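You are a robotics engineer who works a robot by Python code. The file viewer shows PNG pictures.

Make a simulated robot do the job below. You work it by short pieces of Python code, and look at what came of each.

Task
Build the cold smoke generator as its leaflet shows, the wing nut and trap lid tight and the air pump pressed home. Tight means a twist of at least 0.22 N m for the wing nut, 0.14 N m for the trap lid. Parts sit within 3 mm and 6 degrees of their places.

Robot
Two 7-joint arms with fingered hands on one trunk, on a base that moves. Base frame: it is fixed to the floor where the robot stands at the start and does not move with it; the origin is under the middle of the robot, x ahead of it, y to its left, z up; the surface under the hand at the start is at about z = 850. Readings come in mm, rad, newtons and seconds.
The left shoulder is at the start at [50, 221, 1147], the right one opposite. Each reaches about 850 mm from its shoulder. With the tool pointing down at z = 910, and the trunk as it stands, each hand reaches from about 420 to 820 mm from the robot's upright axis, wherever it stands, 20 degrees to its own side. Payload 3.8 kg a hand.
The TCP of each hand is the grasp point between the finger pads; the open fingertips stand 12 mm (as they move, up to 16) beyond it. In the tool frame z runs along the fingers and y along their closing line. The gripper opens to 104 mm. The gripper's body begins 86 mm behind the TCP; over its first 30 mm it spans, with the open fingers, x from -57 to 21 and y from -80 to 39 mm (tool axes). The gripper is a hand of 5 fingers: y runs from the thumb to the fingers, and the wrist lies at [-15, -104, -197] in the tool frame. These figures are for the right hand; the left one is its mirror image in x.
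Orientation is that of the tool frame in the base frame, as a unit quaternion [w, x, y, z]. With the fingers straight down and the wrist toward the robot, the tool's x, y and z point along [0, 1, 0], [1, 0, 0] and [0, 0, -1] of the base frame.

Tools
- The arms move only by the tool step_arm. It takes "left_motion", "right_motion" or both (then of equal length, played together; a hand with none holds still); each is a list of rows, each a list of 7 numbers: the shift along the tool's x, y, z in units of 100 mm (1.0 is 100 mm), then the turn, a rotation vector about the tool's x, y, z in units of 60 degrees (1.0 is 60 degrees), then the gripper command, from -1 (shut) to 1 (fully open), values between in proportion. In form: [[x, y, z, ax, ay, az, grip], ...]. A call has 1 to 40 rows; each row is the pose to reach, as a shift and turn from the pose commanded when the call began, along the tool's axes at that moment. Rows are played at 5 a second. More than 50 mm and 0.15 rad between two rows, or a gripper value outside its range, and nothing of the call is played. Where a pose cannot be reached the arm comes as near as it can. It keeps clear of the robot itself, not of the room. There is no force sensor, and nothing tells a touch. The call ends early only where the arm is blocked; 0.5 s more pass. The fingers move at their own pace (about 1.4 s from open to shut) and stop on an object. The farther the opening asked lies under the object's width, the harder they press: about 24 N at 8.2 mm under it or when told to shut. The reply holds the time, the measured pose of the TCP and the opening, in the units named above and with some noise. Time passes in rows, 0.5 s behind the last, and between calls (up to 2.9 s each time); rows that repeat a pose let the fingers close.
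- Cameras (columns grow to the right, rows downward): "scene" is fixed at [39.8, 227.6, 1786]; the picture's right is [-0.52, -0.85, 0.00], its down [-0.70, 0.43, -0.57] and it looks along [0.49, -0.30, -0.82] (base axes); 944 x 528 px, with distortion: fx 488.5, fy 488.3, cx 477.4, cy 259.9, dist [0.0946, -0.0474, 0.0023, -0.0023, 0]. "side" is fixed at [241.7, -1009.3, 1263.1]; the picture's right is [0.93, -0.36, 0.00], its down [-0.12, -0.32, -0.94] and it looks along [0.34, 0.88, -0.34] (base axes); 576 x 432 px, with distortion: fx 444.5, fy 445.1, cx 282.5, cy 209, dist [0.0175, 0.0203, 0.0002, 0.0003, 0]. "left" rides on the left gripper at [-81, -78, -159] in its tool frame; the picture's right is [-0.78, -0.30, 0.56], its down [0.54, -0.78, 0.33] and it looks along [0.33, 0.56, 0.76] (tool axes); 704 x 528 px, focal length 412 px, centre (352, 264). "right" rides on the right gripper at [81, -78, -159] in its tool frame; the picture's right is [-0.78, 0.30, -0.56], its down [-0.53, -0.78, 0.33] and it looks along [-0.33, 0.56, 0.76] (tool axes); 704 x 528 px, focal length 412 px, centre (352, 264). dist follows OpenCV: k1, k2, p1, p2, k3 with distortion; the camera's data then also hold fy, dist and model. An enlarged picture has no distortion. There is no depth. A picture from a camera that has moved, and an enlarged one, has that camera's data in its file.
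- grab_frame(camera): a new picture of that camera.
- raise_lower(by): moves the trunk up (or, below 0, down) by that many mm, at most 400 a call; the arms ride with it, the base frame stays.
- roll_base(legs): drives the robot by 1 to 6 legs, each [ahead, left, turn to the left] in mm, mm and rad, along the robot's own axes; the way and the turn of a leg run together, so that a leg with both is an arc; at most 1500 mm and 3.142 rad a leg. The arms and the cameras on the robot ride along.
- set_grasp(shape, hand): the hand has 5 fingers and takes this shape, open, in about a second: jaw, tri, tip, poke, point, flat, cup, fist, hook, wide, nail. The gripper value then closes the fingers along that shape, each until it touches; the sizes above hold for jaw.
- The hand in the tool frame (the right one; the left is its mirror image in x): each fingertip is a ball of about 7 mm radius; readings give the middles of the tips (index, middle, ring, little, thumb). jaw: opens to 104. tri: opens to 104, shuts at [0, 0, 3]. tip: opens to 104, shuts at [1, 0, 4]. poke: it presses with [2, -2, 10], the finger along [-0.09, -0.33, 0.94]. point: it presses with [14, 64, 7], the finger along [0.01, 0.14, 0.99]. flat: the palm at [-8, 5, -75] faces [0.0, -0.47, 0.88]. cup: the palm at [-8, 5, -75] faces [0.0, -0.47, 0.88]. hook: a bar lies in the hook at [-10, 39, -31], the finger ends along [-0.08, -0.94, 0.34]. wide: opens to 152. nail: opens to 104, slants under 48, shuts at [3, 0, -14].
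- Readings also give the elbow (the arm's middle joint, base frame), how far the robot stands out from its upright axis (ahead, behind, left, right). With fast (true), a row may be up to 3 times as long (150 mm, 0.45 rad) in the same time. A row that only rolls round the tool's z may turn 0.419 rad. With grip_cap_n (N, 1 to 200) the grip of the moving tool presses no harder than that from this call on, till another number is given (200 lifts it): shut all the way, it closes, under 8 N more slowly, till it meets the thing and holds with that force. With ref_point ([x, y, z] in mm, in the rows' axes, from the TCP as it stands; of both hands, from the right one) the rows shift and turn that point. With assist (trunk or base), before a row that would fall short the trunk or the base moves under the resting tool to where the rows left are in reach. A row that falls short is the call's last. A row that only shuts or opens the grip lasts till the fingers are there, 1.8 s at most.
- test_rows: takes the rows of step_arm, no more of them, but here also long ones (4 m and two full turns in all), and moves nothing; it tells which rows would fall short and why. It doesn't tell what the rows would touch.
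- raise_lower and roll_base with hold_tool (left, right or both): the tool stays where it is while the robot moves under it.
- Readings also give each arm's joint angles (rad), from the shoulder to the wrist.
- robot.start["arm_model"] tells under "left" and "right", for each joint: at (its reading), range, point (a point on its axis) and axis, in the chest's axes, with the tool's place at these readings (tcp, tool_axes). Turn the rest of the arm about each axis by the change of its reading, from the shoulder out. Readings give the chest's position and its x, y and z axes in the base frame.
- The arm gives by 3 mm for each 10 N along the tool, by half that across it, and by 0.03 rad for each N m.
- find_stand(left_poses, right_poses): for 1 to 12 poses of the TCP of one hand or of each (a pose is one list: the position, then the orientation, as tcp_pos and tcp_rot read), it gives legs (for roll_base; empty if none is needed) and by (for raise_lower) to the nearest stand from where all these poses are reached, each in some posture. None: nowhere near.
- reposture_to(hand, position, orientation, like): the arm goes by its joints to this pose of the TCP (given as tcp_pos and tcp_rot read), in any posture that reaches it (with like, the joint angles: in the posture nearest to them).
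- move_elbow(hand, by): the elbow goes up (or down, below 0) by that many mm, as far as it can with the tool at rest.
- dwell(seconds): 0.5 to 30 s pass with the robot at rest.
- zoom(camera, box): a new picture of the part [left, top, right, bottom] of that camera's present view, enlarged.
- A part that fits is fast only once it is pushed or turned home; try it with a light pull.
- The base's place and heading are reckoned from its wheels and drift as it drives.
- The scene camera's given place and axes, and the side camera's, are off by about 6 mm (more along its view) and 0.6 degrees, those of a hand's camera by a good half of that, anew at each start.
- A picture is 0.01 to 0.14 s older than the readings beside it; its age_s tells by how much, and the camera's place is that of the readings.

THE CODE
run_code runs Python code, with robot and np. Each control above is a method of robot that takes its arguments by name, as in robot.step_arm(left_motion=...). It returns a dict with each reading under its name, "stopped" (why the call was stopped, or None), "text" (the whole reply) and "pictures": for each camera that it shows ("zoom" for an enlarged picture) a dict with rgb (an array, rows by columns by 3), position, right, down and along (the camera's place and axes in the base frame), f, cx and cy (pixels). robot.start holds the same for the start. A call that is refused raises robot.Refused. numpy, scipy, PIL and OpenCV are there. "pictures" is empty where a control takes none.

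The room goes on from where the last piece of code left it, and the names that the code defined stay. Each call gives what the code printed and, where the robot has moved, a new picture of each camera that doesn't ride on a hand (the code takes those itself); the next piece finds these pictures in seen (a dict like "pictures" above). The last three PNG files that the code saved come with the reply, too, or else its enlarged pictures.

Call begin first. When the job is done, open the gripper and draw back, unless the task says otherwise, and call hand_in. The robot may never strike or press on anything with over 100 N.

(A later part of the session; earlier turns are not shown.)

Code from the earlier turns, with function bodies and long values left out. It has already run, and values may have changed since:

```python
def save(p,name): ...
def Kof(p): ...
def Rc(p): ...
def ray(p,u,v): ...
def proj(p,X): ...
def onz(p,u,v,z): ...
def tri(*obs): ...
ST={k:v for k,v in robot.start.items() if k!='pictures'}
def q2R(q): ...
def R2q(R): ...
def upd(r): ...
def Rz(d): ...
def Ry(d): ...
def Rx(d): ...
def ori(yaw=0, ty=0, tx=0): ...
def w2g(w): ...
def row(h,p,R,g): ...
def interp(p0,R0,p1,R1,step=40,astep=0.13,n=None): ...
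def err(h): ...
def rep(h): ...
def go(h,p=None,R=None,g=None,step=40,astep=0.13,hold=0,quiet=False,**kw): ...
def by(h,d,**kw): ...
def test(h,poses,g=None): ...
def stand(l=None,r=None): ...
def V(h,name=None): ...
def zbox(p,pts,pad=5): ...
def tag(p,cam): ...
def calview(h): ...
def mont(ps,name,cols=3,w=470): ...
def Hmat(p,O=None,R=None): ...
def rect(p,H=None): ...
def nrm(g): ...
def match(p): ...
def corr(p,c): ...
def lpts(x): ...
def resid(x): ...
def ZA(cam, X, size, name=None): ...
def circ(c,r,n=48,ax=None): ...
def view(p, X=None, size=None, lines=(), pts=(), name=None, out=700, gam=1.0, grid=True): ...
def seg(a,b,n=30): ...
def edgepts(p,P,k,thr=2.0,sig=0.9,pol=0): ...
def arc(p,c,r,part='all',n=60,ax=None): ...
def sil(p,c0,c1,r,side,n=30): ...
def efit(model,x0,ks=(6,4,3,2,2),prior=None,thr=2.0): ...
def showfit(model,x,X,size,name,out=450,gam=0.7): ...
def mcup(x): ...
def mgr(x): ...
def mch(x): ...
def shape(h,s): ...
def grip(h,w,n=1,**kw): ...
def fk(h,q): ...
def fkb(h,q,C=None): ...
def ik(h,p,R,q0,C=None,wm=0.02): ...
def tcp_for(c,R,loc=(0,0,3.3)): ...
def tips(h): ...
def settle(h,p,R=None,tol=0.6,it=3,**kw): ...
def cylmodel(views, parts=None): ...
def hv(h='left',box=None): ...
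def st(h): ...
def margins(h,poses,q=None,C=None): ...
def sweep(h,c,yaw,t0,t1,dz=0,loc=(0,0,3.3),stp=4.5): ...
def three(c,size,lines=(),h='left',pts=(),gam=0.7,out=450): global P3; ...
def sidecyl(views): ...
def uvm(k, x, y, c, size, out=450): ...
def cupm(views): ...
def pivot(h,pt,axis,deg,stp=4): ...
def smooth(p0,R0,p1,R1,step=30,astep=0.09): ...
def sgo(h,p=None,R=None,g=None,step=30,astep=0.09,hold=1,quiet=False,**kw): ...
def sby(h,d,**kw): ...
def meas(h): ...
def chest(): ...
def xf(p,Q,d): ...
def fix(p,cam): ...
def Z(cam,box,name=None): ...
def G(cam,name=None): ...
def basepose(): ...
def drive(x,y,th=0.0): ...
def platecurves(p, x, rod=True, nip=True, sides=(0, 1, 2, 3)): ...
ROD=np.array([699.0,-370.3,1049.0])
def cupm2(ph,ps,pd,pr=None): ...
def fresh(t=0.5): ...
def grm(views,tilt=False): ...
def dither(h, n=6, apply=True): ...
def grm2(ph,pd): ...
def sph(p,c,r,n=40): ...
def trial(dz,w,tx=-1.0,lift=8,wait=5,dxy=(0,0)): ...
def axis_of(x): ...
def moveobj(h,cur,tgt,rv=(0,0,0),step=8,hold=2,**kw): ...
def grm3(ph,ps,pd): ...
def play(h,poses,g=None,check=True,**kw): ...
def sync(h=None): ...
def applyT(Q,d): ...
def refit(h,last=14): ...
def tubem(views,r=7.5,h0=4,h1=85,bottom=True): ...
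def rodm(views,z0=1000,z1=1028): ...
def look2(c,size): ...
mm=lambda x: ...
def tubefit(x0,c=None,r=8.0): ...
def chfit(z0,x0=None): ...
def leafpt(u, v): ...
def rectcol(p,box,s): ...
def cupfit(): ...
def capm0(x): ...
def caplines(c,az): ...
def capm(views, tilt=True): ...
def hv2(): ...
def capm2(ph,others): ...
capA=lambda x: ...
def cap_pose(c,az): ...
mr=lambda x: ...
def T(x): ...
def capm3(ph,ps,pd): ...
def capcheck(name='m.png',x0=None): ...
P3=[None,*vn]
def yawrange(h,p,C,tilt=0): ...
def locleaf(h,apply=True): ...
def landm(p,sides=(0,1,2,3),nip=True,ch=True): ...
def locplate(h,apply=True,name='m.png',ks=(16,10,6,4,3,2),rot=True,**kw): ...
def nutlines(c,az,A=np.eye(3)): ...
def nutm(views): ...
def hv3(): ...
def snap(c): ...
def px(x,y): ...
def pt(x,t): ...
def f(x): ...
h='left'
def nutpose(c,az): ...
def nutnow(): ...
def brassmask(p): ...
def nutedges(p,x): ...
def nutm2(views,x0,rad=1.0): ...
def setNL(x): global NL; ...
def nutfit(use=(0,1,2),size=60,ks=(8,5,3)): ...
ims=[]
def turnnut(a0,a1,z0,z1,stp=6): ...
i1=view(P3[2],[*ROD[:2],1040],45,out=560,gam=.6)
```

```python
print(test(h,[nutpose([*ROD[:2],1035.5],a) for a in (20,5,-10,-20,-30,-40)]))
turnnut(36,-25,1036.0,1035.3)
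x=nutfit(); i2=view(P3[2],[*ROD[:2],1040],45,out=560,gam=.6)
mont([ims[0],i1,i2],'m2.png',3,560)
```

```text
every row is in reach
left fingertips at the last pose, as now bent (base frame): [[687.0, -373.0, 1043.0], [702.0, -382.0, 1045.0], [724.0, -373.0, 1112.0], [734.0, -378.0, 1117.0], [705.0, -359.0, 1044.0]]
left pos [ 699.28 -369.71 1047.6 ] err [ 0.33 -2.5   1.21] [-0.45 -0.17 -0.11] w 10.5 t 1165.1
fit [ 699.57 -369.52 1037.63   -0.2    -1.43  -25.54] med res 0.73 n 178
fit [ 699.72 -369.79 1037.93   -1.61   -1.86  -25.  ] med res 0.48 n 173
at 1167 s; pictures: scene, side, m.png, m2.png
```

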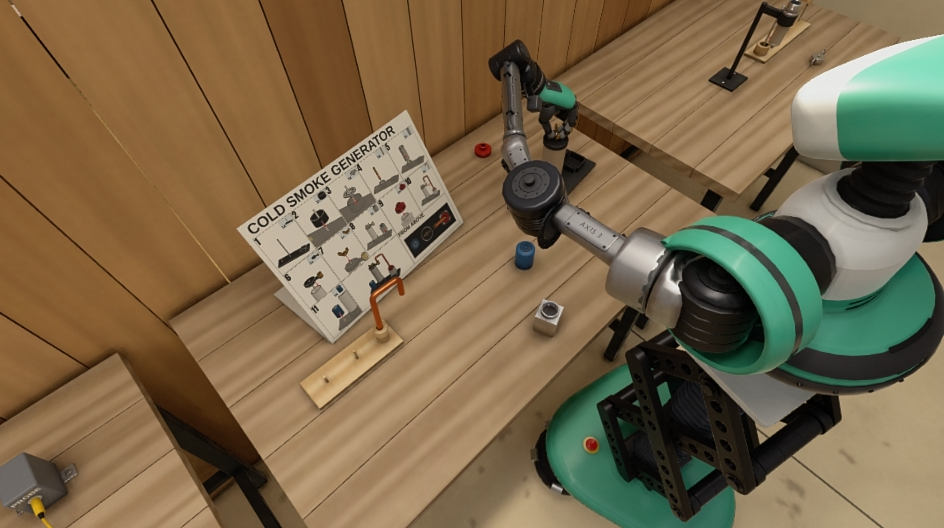

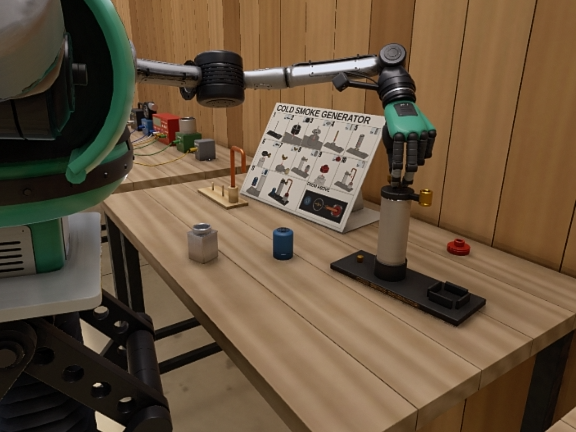

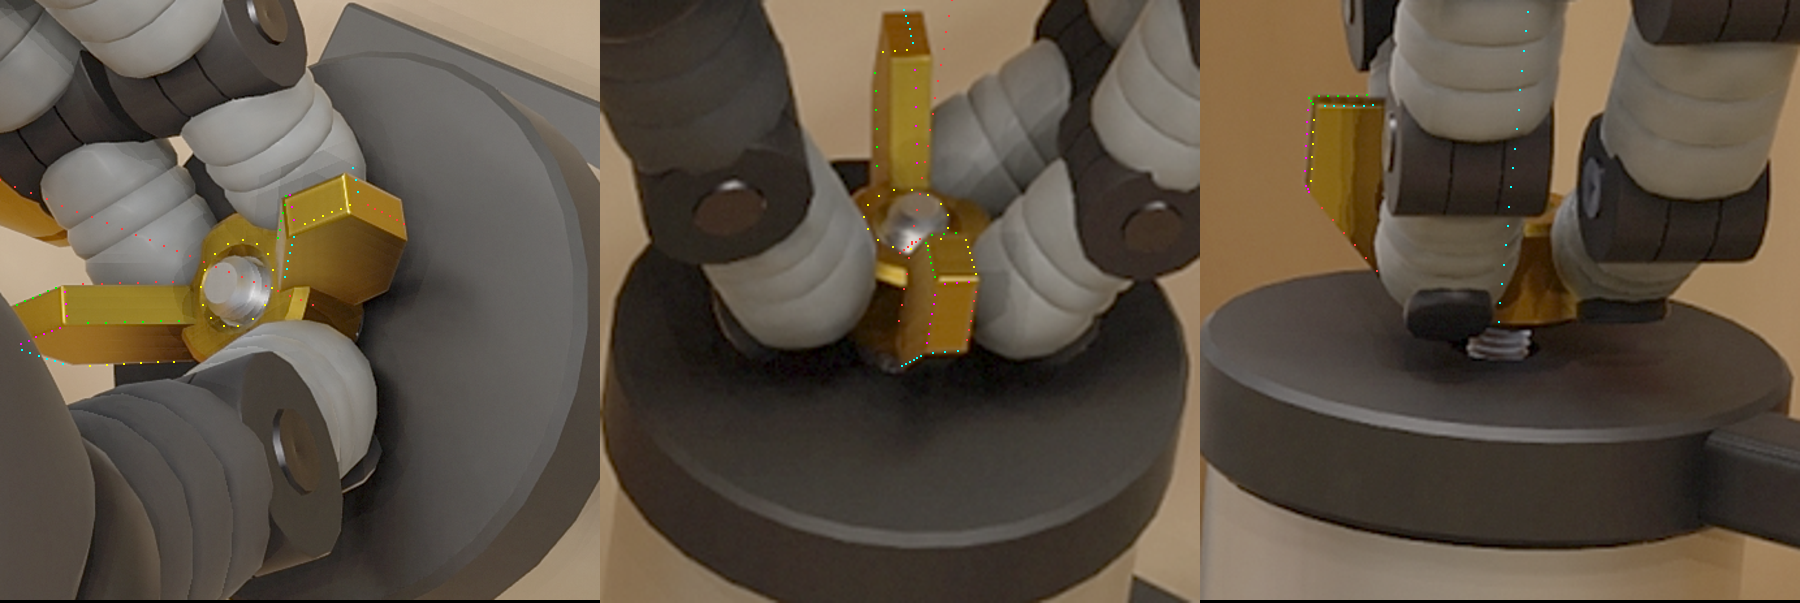

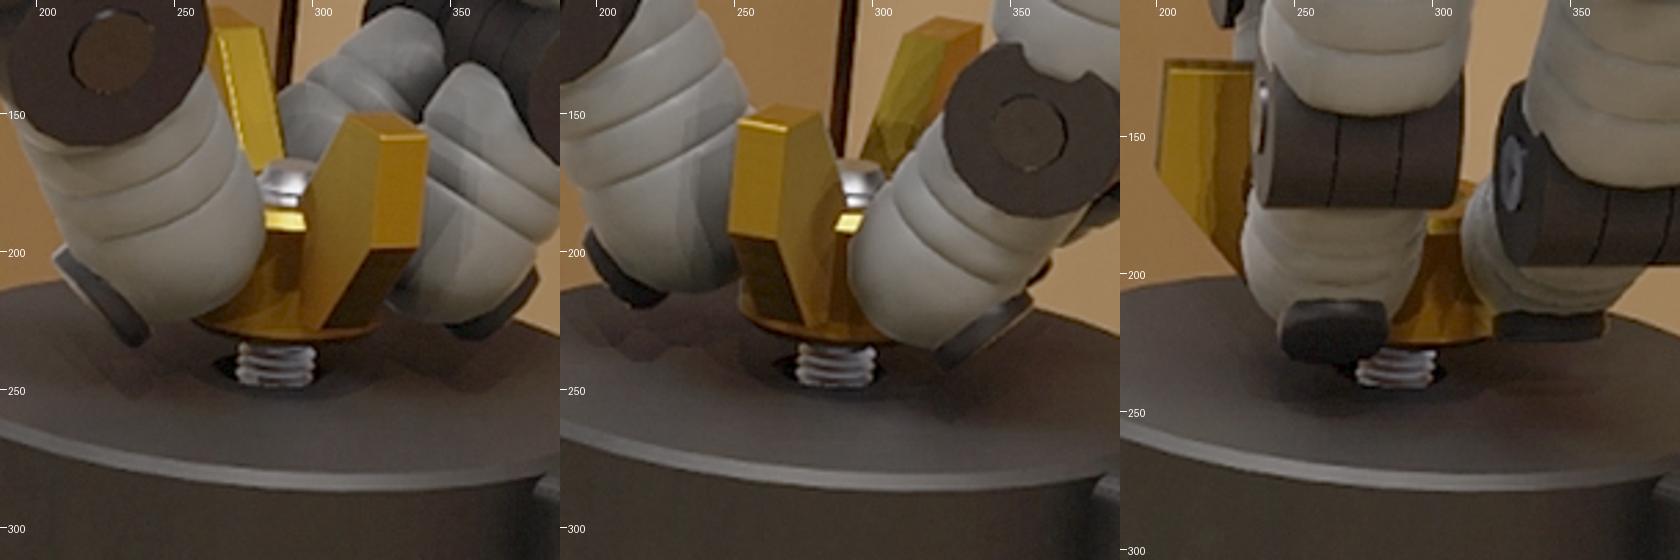

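```python
def nside(size=45): 
    q=ZA('side',[*ROD[:2],1040],70); return view(q,[*ROD[:2],1040],size,out=560,gam=.6)
p,R=nutpose([ROD[0],ROD[1]-1.8,1038],-25); go(h,p,R,step=1.5,hold=2); a=nside()
p,R=nutpose([ROD[0],ROD[1]-1.8,1040.5],-25); go(h,p,R,step=1.5,hold=2); b=nside()
mont([i2,a,b],'m2.png',3,560)
```

```text
left pos [ 698.98 -368.81 1048.2 ] err [ 0.03  0.2  -0.89] [-0.17  0.14 -0.12] w 11.7 t 1170.2
left pos [ 699.08 -368.81 1048.7 ] err [ 0.13  0.2  -2.89] [-0.19  0.03 -0.22] w 11.7 t 1172.0
at 1173 s; pictures: scene, side, m2.png
```

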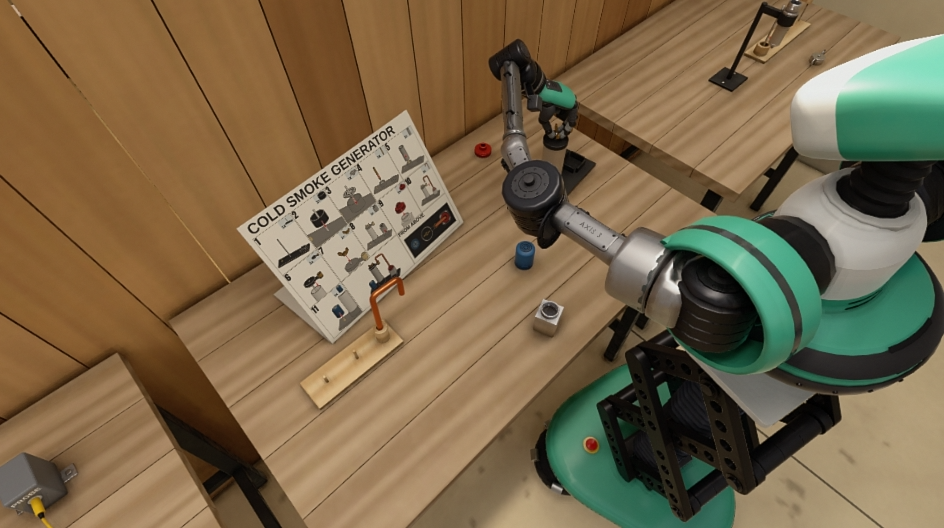

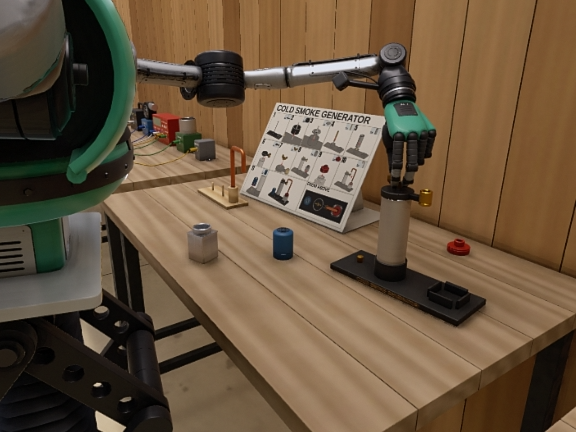

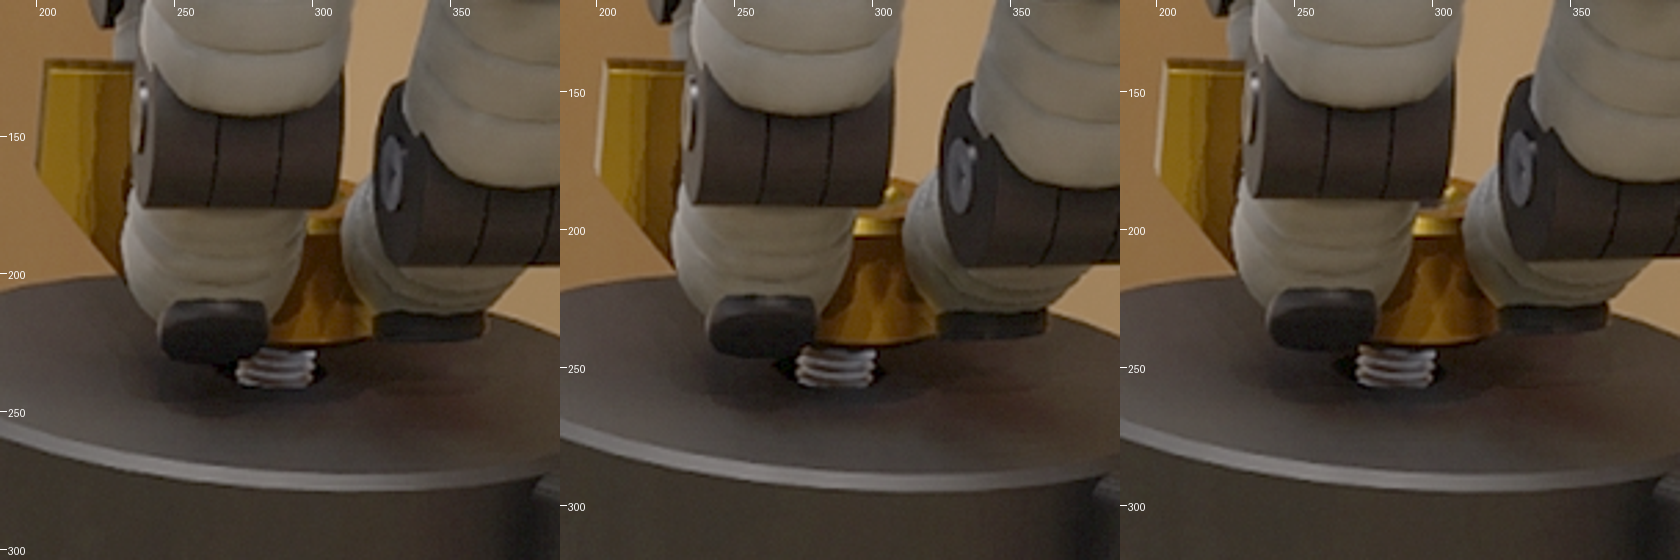

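```python
p,R=nutpose([ROD[0],ROD[1]-1.8,1038.6],-25); go(h,p,R,step=2,hold=1)
grip(h,36,2)
sby(h,[0,0,45],step=10)
sgo(h,[ROD[0],ROD[1],1110],ori(-60),step=15)
shape(h,'tip'); grip(h,20,3); rep(h)
c=np.array([*ROD[:2],1037.5]); three(c+[0,0,5],70)
x0=np.r_[c,0,0,-25]; V=P3[1:]
x=efit(nutm2(V,x0,1.5),x0,ks=(8,5,3),prior=[5,5,5,10,10,10]); m=nutm2(V,x,.6); x=efit(m,x,ks=(4,3,2,2),prior=[5,5,5,10,10,10])
mont([view(q,c+[0,0,5],60,lines=[P for p,P in m(x) if p is q],out=600,gam=.6,grid=False) for q in P3],'m.png',3,600)
```

```text
left pos [ 699.78 -367.71 1049.4 ] err [ 0.83  1.3  -0.29] [-0.43 -0.05 -0.11] w 10.7 t 1175.7
left w 34.4 [[-7.8, 24.6, 3.9], [7.6, 24.9, 4.8], [25.4, -7.1, -57.0], [36.1, -8.4, -59.8], [0.0, -27.0, 3.0]]
left pos [ 698.28 -368.91 1095.3 ] err [-0.67  0.1   0.61] [-0.19  0.03  0.  ] w 34.4 t 1180.2
left pos [ 698.58 -371.51 1110.  ] err [-0.42 -1.21 -0.  ] [-0.14  0.08 -0.16] w 34.4 t 1184.7
left w 18.4 [[-0.2, 15.7, 4.6], [8.9, -4.0, -47.2], [25.4, -6.7, -56.3], [35.7, -8.0, -62.3], [0.0, -17.0, 2.9]]
left pos [ 698.68 -371.51 1109.8 ] err [-0.32 -1.21 -0.2 ] [-0.14  0.08 -0.16] w 18.4 t 1188.1
fit [ 699.06 -370.67 1037.02   -0.31   -0.02  -28.27] med res 0.31 n 204
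fit [ 699.1  -370.66 1037.06   -0.32   -0.17  -28.27] med res 0.25 n 203
at 1190 s; pictures: scene, side, m.png
```

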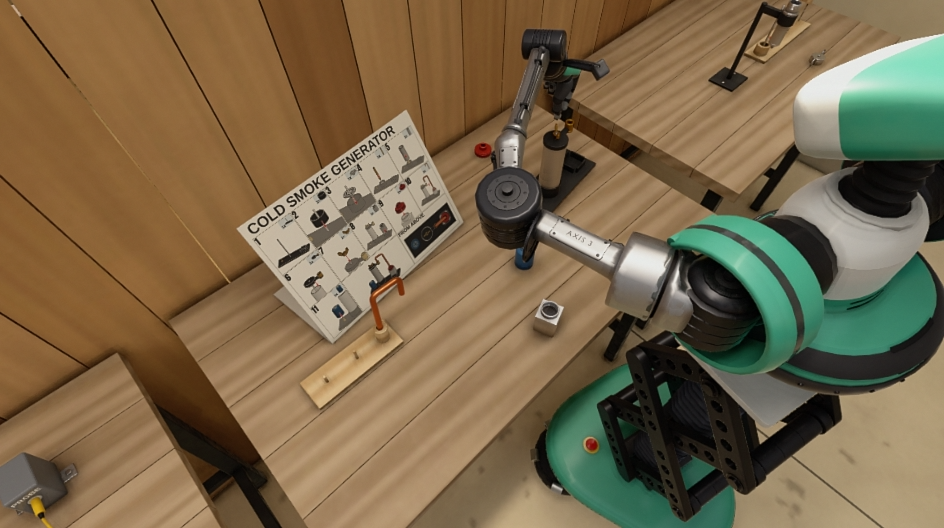

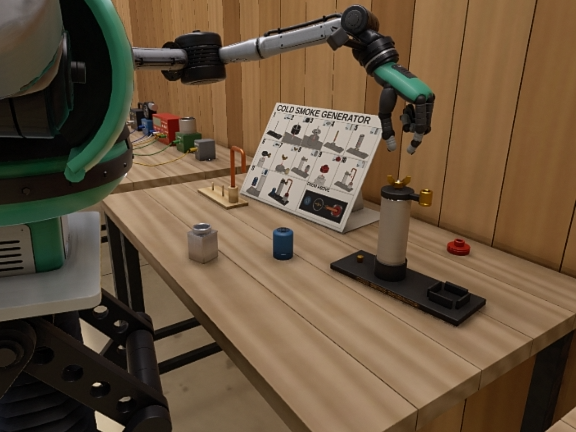

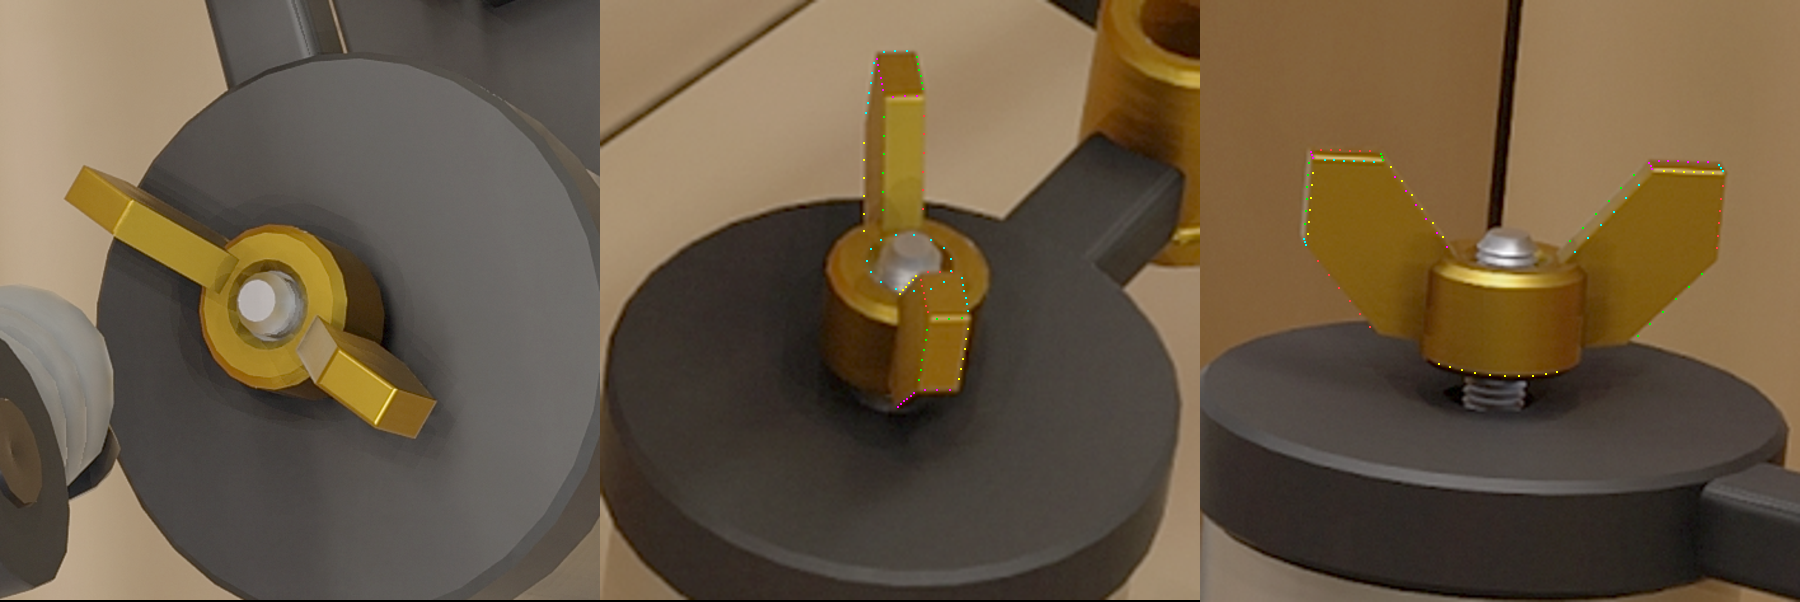

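```python
OFF=np.array([-0.4,-0.7,0])
def sp(th,z): 
    R=ori(th); return tcp_for(np.array([ROD[0],ROD[1],z])+OFF,R,(0,-0.65,3.75)),R
def fstate():
    t=np.array(ST['left_fingertips']); e=err(h); return np.r_[ST['left_gripper_width'],t[0],t[4],e[0],e[1]]
def stroke(t0,t1,z,chunk=12,lim=1.3,verbose=True):
    n=int(np.ceil(abs(t1-t0)/chunk-1e-6)); f0=fstate(); a=t0
    for b in np.linspace(t0,t1,n+1)[1:]:
        ok=play(h,[sp((a+b)/2,z),sp(b,z)],check=False); a=b; f=fstate()
        d=np.abs(f[1:7]-f0[1:7]).max()
        if verbose: print(round(b,1),np.round(f,1))
        if not ok or d>lim: print('stop at',b,'defl',d); return b
    return b
grip(h,22,2)
sgo(h,*sp(28,1072),step=15); 
ims=three([*ROD[:2],1060],80,lines=[circ(t,7.3) for t in tips(h)[[0,4]]],out=600); mont(ims,'m.png',3,600)
```

```text
left w 21.3 [[-0.2, 16.9, 4.2], [8.9, -4.0, -47.2], [25.4, -6.7, -56.3], [35.7, -8.0, -62.3], [0.0, -18.3, 3.5]]
left pos [ 698.48 -371.41 1076.  ] err [-0.7  -0.71  0.25] [-0.26  0.02  0.04] w 21.9 t 1198.6
at 1200 s; pictures: scene, side, m.png
```

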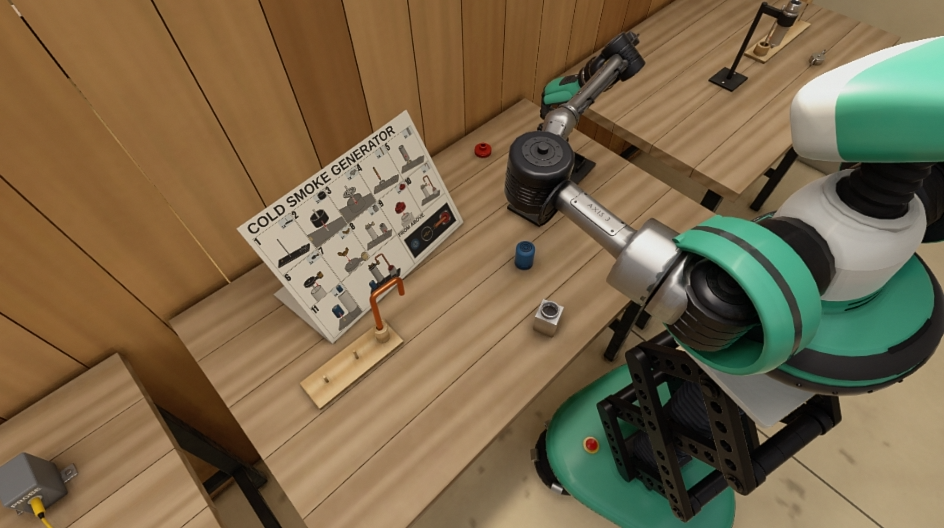

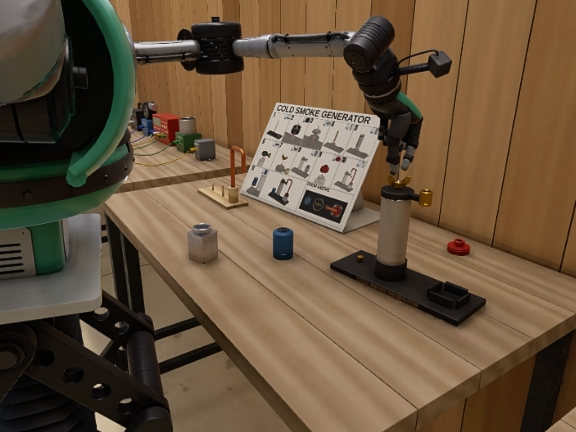

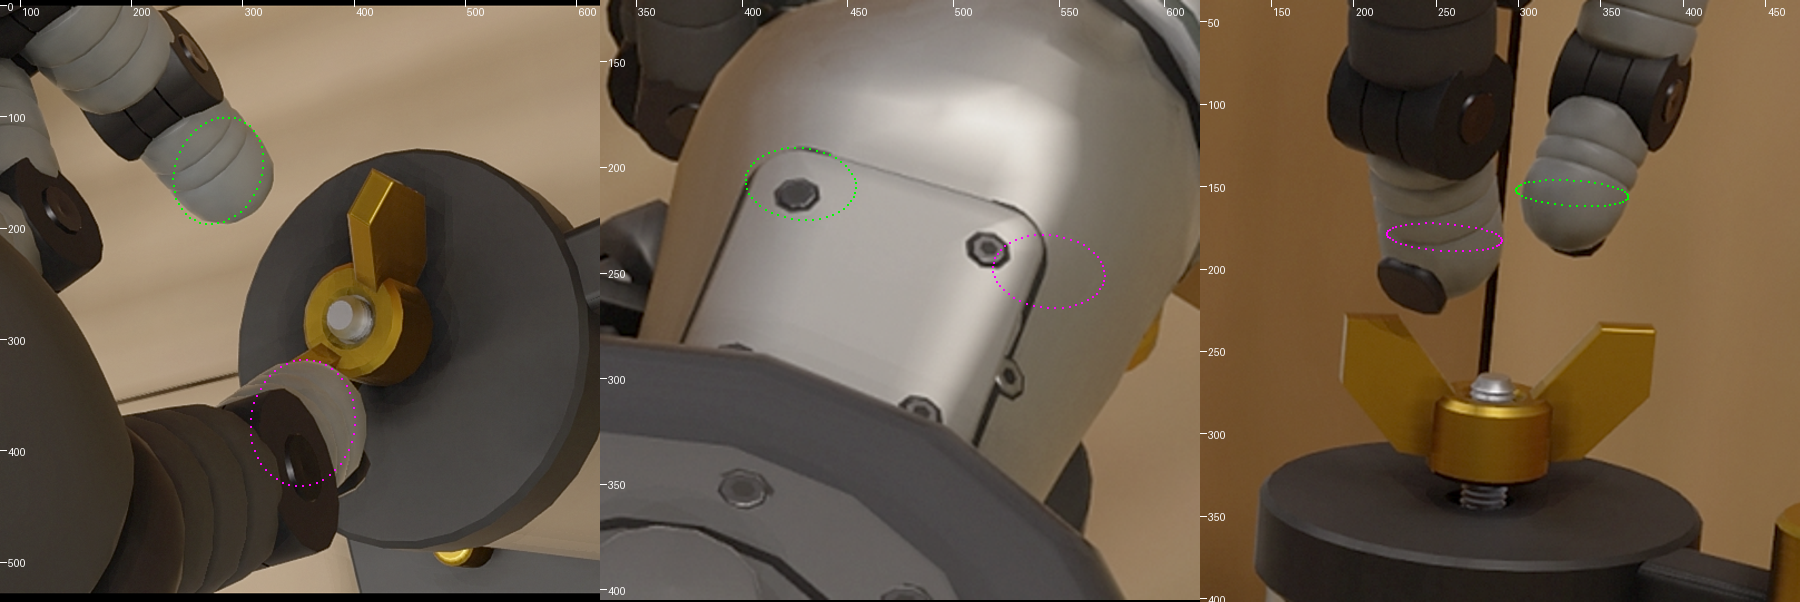

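```python
go(h,*sp(28,1049),step=6,hold=1); print(np.round(fstate(),1))
a=nside()
b_=stroke(28,-112,1049)
b=nside()
def nutonly(az,z=1037):
    c=np.array([*ROD[:2],z]); V=look2(c+[0,0,5],70); x0=np.r_[ROD[0]+.1,ROD[1]-.3,z,0,0,az]
    x=efit(nutm2(V,x0,2),x0,ks=(10,7,5,3),prior=[.3,.3,5,.5,.5,20]); m=nutm2(V,x,.6); x=efit(m,x,ks=(4,3,2,2),prior=[.3,.3,5,.5,.5,20])
    return x,[view(q,c+[0,0,5],60,lines=[P for p,P in m(x) if p is q],out=560,gam=.6,grid=False) for q in V]
go(h,*sp(b_+10,1049),quiet=True); go(h,*sp(b_+10,1076),step=10,quiet=True)
x,ims=nutonly(b_-32,1036.7)
mont([a,b]+ims,'m.png',4,450)
```

```text
left pos [ 697.68 -370.91 1052.1 ] err [-1.5  -0.21 -0.65] [-0.26  0.02 -0.12] w 21.9 t 1203.8
[ 21.9   0.1  17.8   4.2   0.  -18.3   3.5  -1.5  -0.2  -0.7  -0.3   0.   -0.1]
16.3 [ 21.9   0.1  17.8   4.2   0.  -18.3   3.5  -1.1  -0.4  -0.8   0.2   0.    0.1]
4.7 [ 22.2   0.1  17.8   4.2   0.  -18.3   3.5  -1.1  -1.8   0.5   0.2   0.2  -0. ]
-7.0 [ 22.1   0.1  17.8   4.2   0.  -18.3   3.5  -0.1  -0.3  -0.5   0.2  -0.1  -0.2]
-18.7 [ 24.    0.1  17.8   4.2   0.  -18.3   3.5   0.2  -0.7  -0.5   0.1   0.1   0.1]
-30.3 [ 19.4  -0.5  16.7   4.   -1.1 -15.4   2.9  -1.3  -1.6  -0.6  -0.1  -0.2   0.1]
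stop at -30.33333333333333 defl 2.9000000000000004
fit [ 699.1  -370.39 1036.99    0.15   -0.1   -59.85] med res 0.47 n 161
fit [ 699.14 -370.35 1037.01    0.17   -0.26  -59.77] med res 0.26 n 163
at 1214 s; pictures: scene, side, m.png
```

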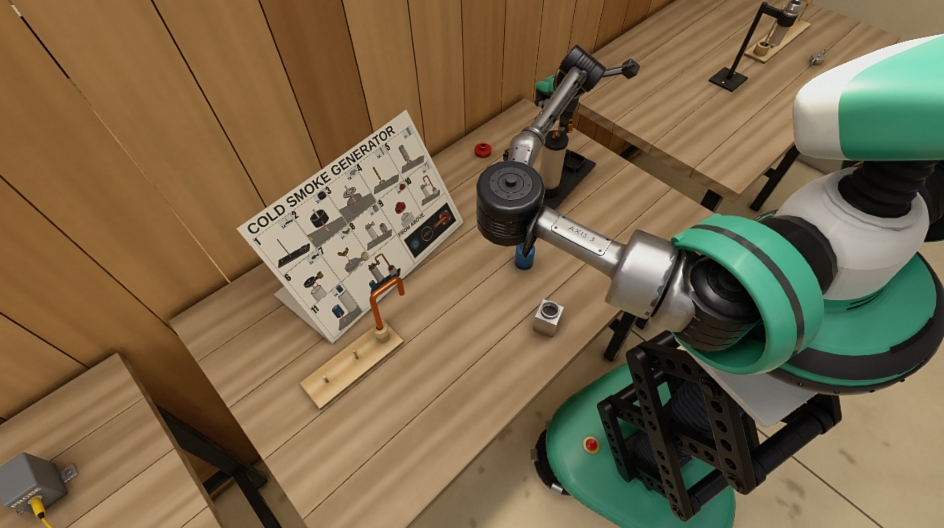

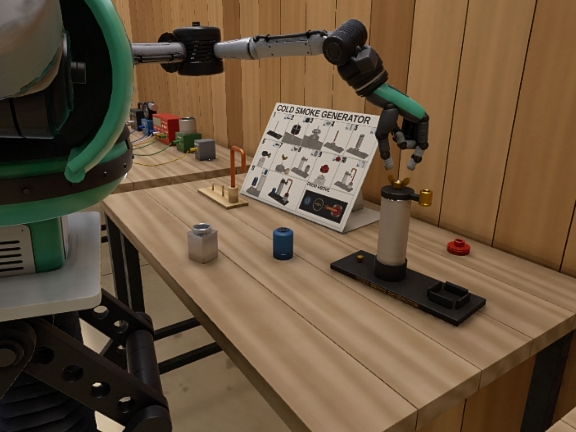

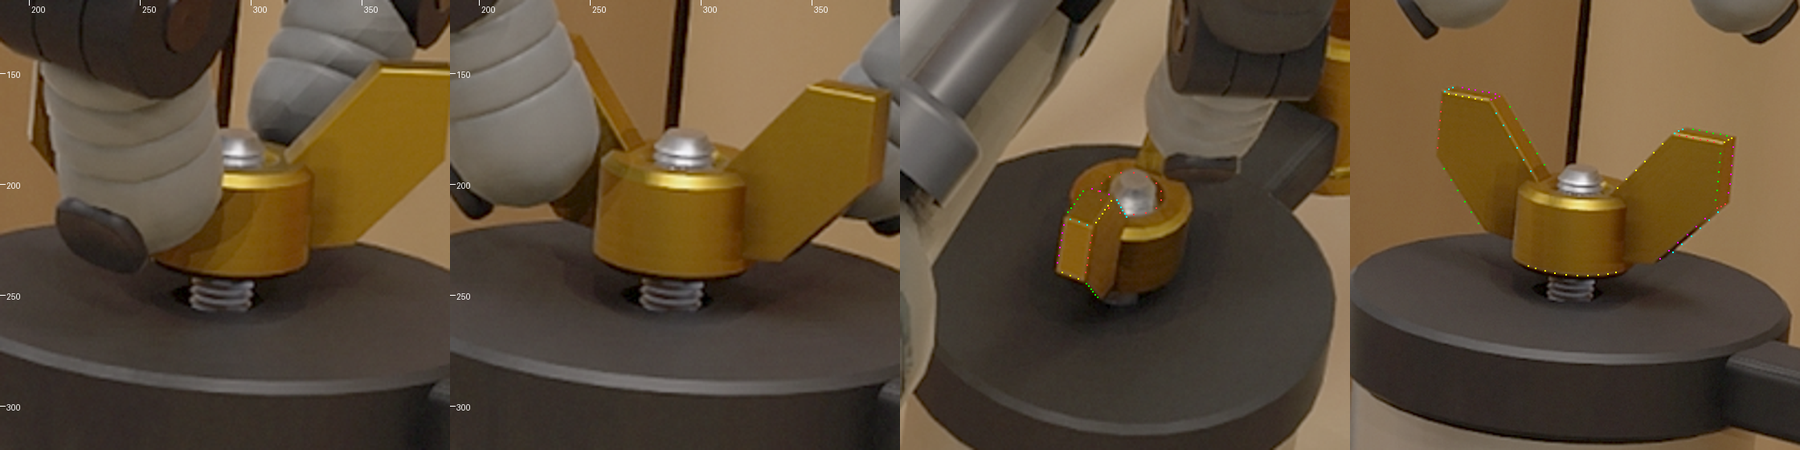

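```python
def stroke(t0,t1,z,chunk=12,verbose=True):
    n=int(np.ceil(abs(t1-t0)/chunk-1e-6)); a=t0
    for b in np.linspace(t0,t1,n+1)[1:]:
        ok=play(h,[sp((a+b)/2,z),sp(b,z)],check=False); a=b; f=fstate()
        if verbose: print(round(b,1),np.round(f,1))
        if not ok or f[0]>26.5 or abs(f[1])>3 or abs(f[4])>3 or abs(f[12])>0.65 or np.hypot(f[7]+.6,f[8]+.6)>2.6: print('stop at',b,np.round(f,1)); return b
    return b
print(np.round(fstate(),1))
go(h,*sp(-8,1076),quiet=True); go(h,*sp(-8,1049),step=8,hold=1); 
b_=stroke(-8,-112,1049)
b=nside()
go(h,*sp(b_+10,1049),quiet=True); go(h,*sp(b_+10,1076),step=10,quiet=True)
x,ims=nutonly(b_-30,1036.7)
mont([b]+ims,'m.png',3,500)
```

```text
[ 21.8  -0.2  18.6   4.8   0.2 -18.6   2.7   0.5  -0.2   1.5  -0.3  -0.   -0.2]
left pos [ 699.28 -372.31 1053.6 ] err [ 0.04 -1.22  0.85] [-0.24  0.1  -0.07] w 21.8 t 1218.7
-19.6 [ 21.8  -0.2  18.6   4.8   0.2 -18.6   2.7  -1.5  -1.   -0.2  -0.1   0.2  -0. ]
-31.1 [ 22.   -0.7  19.3   3.9   0.2 -18.6   2.7  -1.3  -0.8   0.2  -0.1   0.1  -0. ]
-42.7 [ 24.3   0.3  18.2   4.6   0.2 -18.6   2.7   0.6  -1.9  -0.4   0.2  -0.1   0.1]
-54.2 [ 19.6  -0.1  18.    4.9   0.2 -18.6   2.7   0.5  -2.2  -0.2  -0.2   0.2  -0.2]
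-65.8 [ 24.1   0.3  18.5   3.8   0.2 -18.6   2.7   0.3  -1.7   0.2  -0.2   0.2  -0.1]
-77.3 [ 22.8   0.3  18.5   3.8   0.2 -18.6   2.7  -0.4  -0.7  -1.7  -0.1   0.2  -0.2]
-88.9 [ 22.7   0.3  18.5   3.8   0.5 -20.2   2.4  -0.5  -0.5  -1.2  -0.2   0.2  -0.1]
-100.4 [ 22.3   0.3  18.5   3.8  -0.4 -18.7   3.2  -1.2   0.3   1.   -0.2   0.2  -0.2]
-112.0 [ 21.9   0.3  18.5   3.8  -1.5 -19.6   2.8  -0.9  -0.1   1.3  -0.4   0.3  -0.2]
fit [ 699.04 -370.53 1036.85   -0.08   -0.38 -138.82] med res 0.43 n 207
fit [ 699.1  -370.47 1036.88   -0.     -0.44 -138.83] med res 0.28 n 185
at 1235 s; pictures: scene, side, m.png
```

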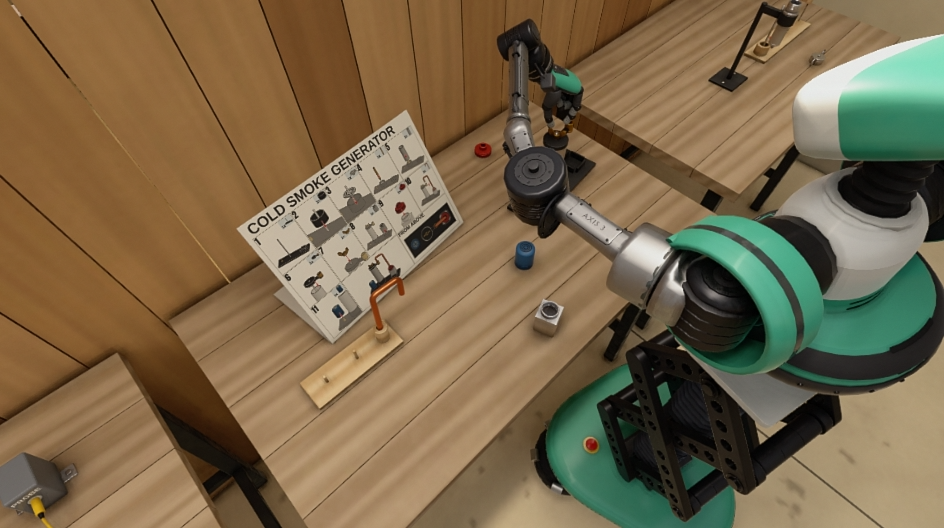

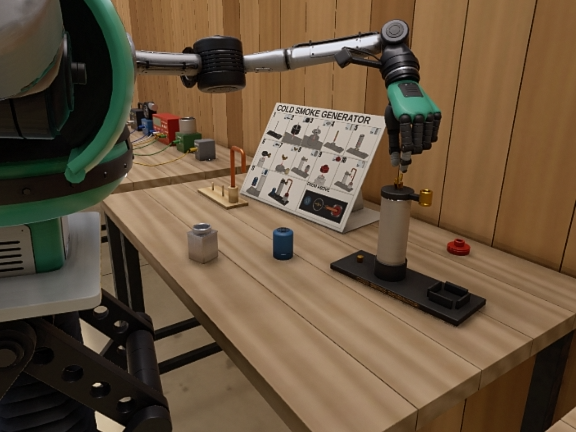

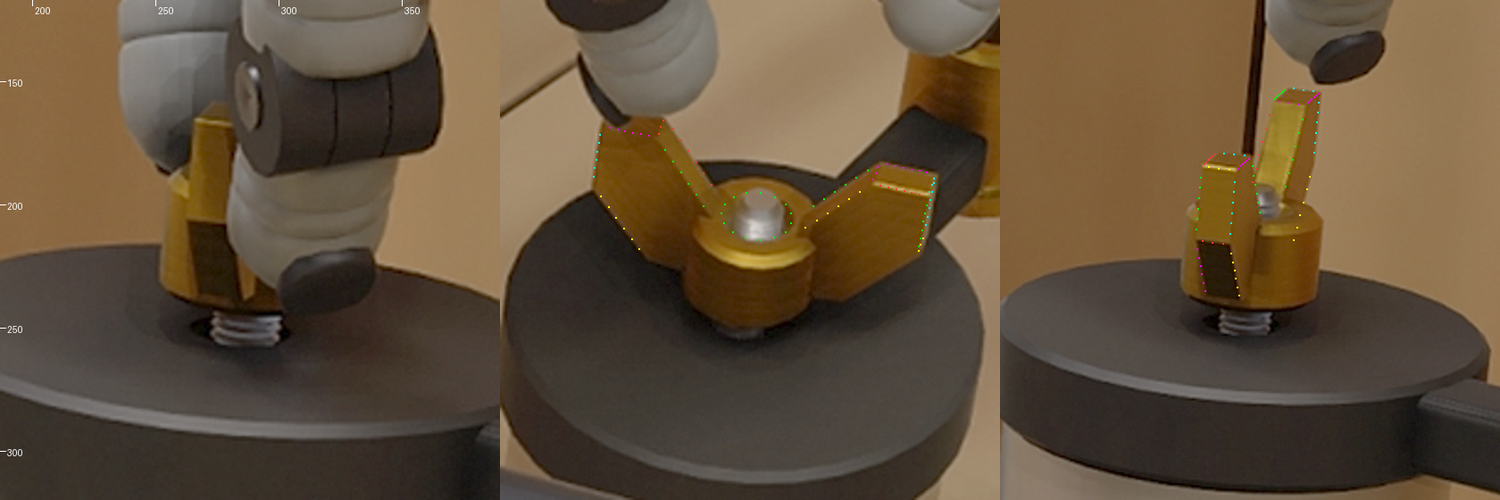

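```python
print(test(h,[sp(a,1076) for a in np.arange(-90,86,15)]+[sp(86,1076),sp(86,1049)]))
NLOG=[(220,1036.88)]
def fullstroke(az,zn,t1=-112,zt=None):
    zt=zn+12 if zt is None else zt
    t0=(az+27+17+95)%180-95
    if t0<-60: t0+=180
    go(h,*sp(t0,1076),astep=0.14,quiet=True,hold=1); go(h,*sp(t0,zt),step=8,hold=1,quiet=True); f=fstate(); print('in at',round(t0),np.round(f,1))
    if f[9]>2.2: print('touch on the way down'); go(h,*sp(t0,1076),step=10,quiet=True); return None
    b_=stroke(t0,t1,zt,verbose=False); b=nside()
    go(h,*sp(b_+10,zt),quiet=True); go(h,*sp(b_+10,1076),step=10,quiet=True)
    x,ims=nutonly(b_-27,zn-.4); mont([b]+ims,'m.png',3,500)
    d=(az-x[5]+20)%180-20
    if d<(t0-t1)-17-120: d+=180 if b_==t1 else 0
    NLOG.append((round(NLOG[-1][0]+d),round(x[2],2))); print('lag',b_-x[5],NLOG)
    return x,b_
r=fullstroke(x[5],x[2]); x,b_=r
```

```text
left hand would fall short: row 13, 14 (row 13: joint 4 at its end (1 is at the shoulder); short by 2.0 mm and 2.583 rad; another posture of the arm reaches the last pose; with assist the robot looks for a place from which the rows are in reach)
left fingertips at the last pose, as now bent (base frame): [[700.0, -353.0, 1049.0], [690.0, -374.0, 1100.0], [674.0, -376.0, 1108.0], [663.0, -376.0, 1115.0], [697.0, -390.0, 1050.0]]
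NOT PLAYED: left hand would fall short: row 4, 5, 6, 7, 8, 9, 10, 11, 12, 13, 14, 15, 16, 17, 18, 19, 20, 21, 22, 23 (row 4: the arm is stretched; short by 2.0 mm and 0.122 rad; another posture of the arm reaches the last pose; with assist the robot looks for a place from which the rows are in reach)
NOT PLAYED: left hand would fall short: row 4, 5, 6, 7, 8, 9, 10, 11, 12, 13, 14, 15, 16, 17, 18, 19, 20, 21, 22, 23, 24, 25 (row 4: the arm is stretched; short by 1.0 mm and 0.087 rad; another posture of the arm reaches the last pose; with assist the robot looks for a place from which the rows are in reach)
in at 85 [ 21.6   0.3  18.5   3.8   1.9 -18.6   2.4  -0.9  -0.4   1.    0.1  -0.   -0. ]
Traceback (most recent call last):
  File "code130", line 9, in fullstroke
    b_=stroke(t0,t1,zt,verbose=False); b=nside()
  File "code129", line 4, in stroke
    ok=play(h,[sp((a+b)/2,z),sp(b,z)],check=False); a=b; f=fstate()
  File "code69", line 5, in play
    ok=_play(h,poses,g,check,**kw)
  File "code11", line 13, in play
    r=upd(robot.step_arm(**{h+'_motion':rows},**kw)); GR[h]=cg[-1]
          ~~~~~~~~~~~~~~^^^^^^^^^^^^^^^^^^^^^^^^^^^
Refused: row 1 steps farther than a row can; nothing moved
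at 1238 s; pictures: scene, side
```

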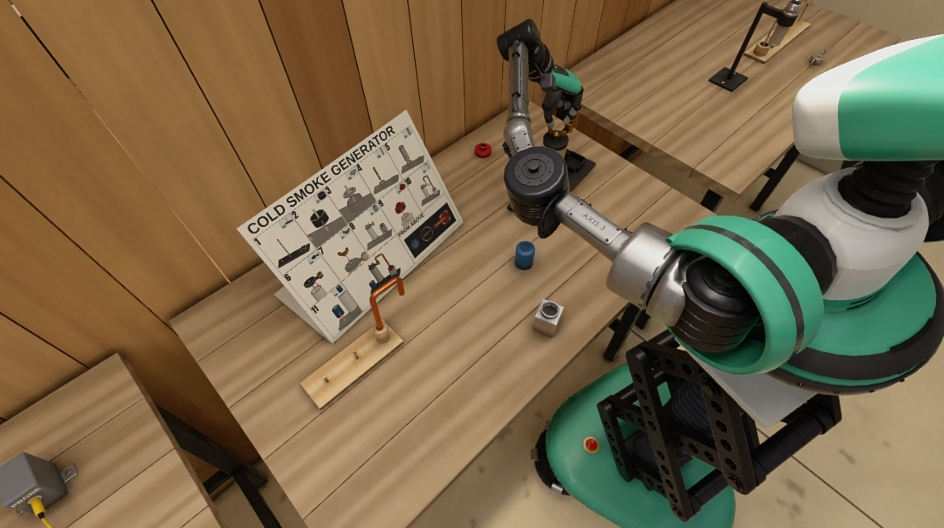

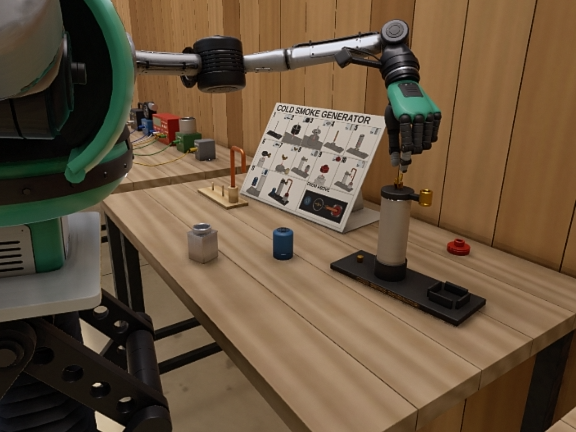

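```python
def fullstroke(az,zn,t1=-112,zt=None):
    zt=zn+12 if zt is None else zt
    t0=(az+27+17+95)%180-95
    if t0<-60: t0+=180
    assert t0<95,t0
    assert go(h,*sp(-10,1076),astep=0.14,quiet=True)
    assert go(h,*sp(t0,1076),astep=0.14,quiet=True,hold=1)
    assert go(h,*sp(t0,zt),step=8,hold=1,quiet=True)
    f=fstate(); print('in at',round(t0),np.round(f,1))
    if f[9]>2.2: print('touch on the way down'); go(h,*sp(t0,1076),step=10,quiet=True); return None
    b_=stroke(t0,t1,zt,verbose=False); b=nside()
    go(h,*sp(b_+10,zt),quiet=True); go(h,*sp(b_+10,1076),step=10,quiet=True)
    x,ims=nutonly(b_-27,zn-.4); mont([b]+ims,'m.png',3,500)
    d=(t0-27-17)-x[5]
    NLOG.append((round(NLOG[-1][0]+d),round(float(x[2]),2))); print('lag',b_-x[5],NLOG)
    return x,b_
r=fullstroke(x[5],x[2]); x,b_=r
```

```text
in at 85 [ 21.6   0.3  18.5   3.8   1.9 -18.6   2.4   1.4  -1.8  -0.4  -0.1   0.2  -0.4]
fit [ 699.07 -370.54 1036.32   -0.33   -0.39 -139.  ] med res 0.34 n 209
fit [ 699.09 -370.54 1036.33   -0.4    -0.43 -139.01] med res 0.26 n 195
lag 27.0059873167759 [(220, 1036.88), (400, 1036.33)]
at 1271 s; pictures: scene, side, m.png
```

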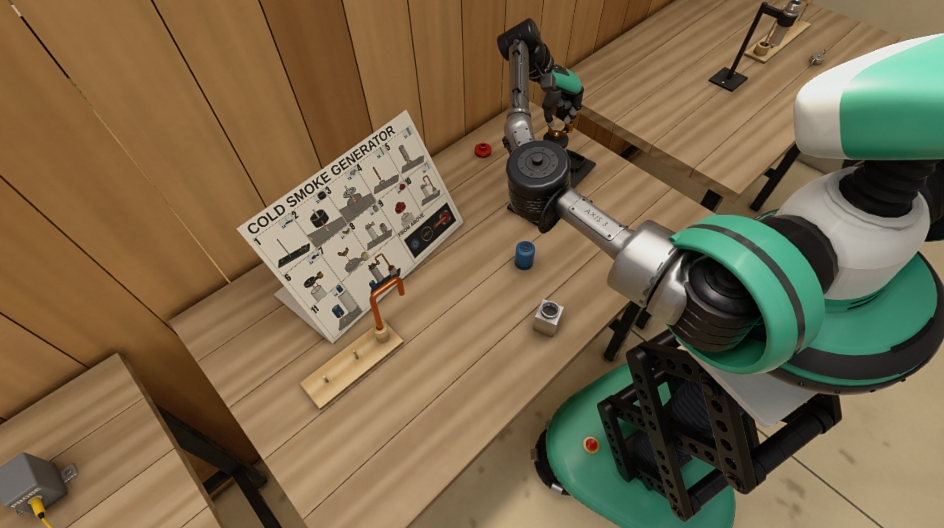

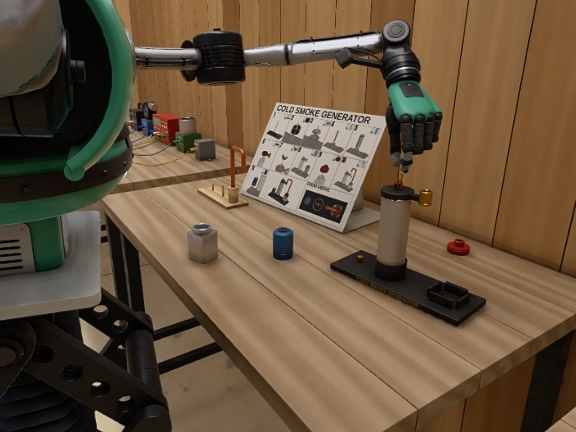

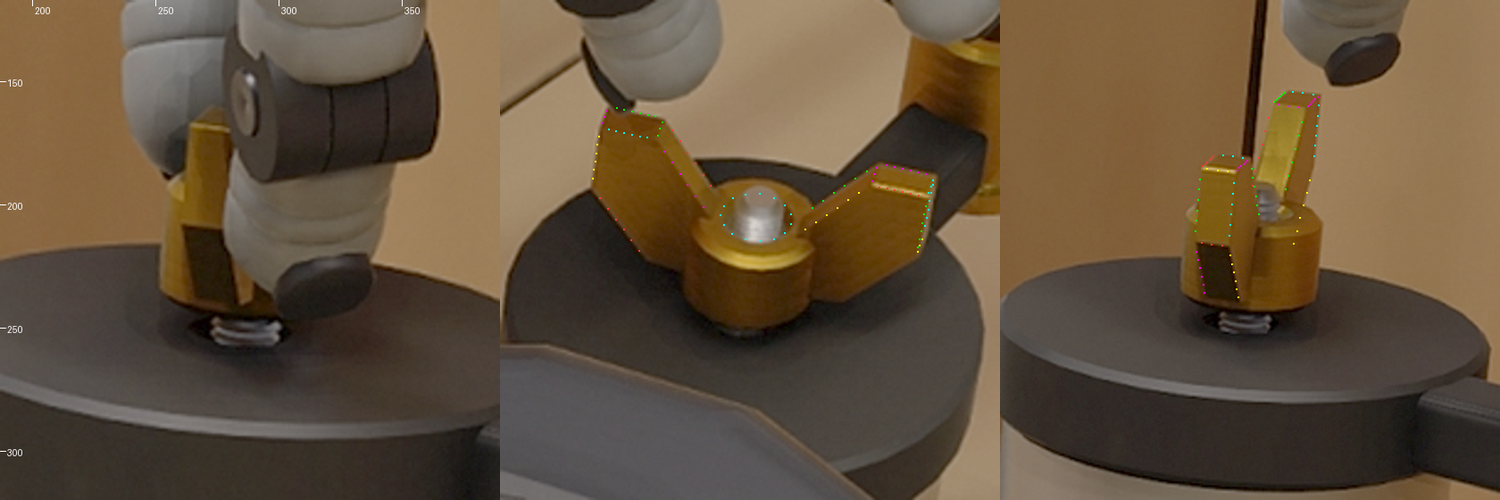

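```python
for i in range(4):
    r=fullstroke(x[5],x[2])
    if r is None: break
    x,b_=r
    if b_>-111 or abs(b_-x[5]-27)>4: break
print(ST['left_elbow'])
```

```text
in at 85 [ 22.4  -0.4  18.4   3.5   0.6 -19.4   3.1   1.5   0.9   0.2  -0.2  -0.1  -0.1]
fit [ 699.04 -370.5  1035.81   -0.1    -0.25 -139.34] med res 0.39 n 208
fit [ 699.06 -370.48 1035.86   -0.12   -0.31 -139.38] med res 0.26 n 190
lag 27.375055434675573 [(220, 1036.88), (400, 1036.33), (580, 1035.86)]
in at 85 [ 22.1   0.4  18.2   4.2   0.8 -18.    2.9   0.4   0.    1.6   0.    0.1  -0.2]
fit [ 699.06 -370.51 1035.32   -0.23   -0.38 -139.33] med res 0.38 n 207
fit [ 699.09 -370.51 1035.35   -0.35   -0.43 -139.33] med res 0.25 n 182
lag 27.333867409541085 [(220, 1036.88), (400, 1036.33), (580, 1035.86), (760, 1035.35)]
in at 85 [ 22.4  -0.5  18.2   4.3  -0.4 -19.5   3.2   0.7   1.4   0.   -0.1   0.   -0.2]
stop at -31.01982775686986 [ 22.    0.1  18.    4.3  -0.1 -17.2   2.4  -0.9   2.3   0.4   0.1  -0.1  -0.1]
fit [ 699.11 -370.31 1034.98    0.17   -0.08  -59.2 ] med res 0.37 n 165
fit [ 699.18 -370.26 1034.95    0.23   -0.25  -59.14] med res 0.27 n 147
lag 28.124192447599334 [(220, 1036.88), (400, 1036.33), (580, 1035.86), (760, 1035.35), (860, 1034.95)]
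[418.6, -48.1, 1289.7]
at 1364 s; pictures: scene, side, m.png
```

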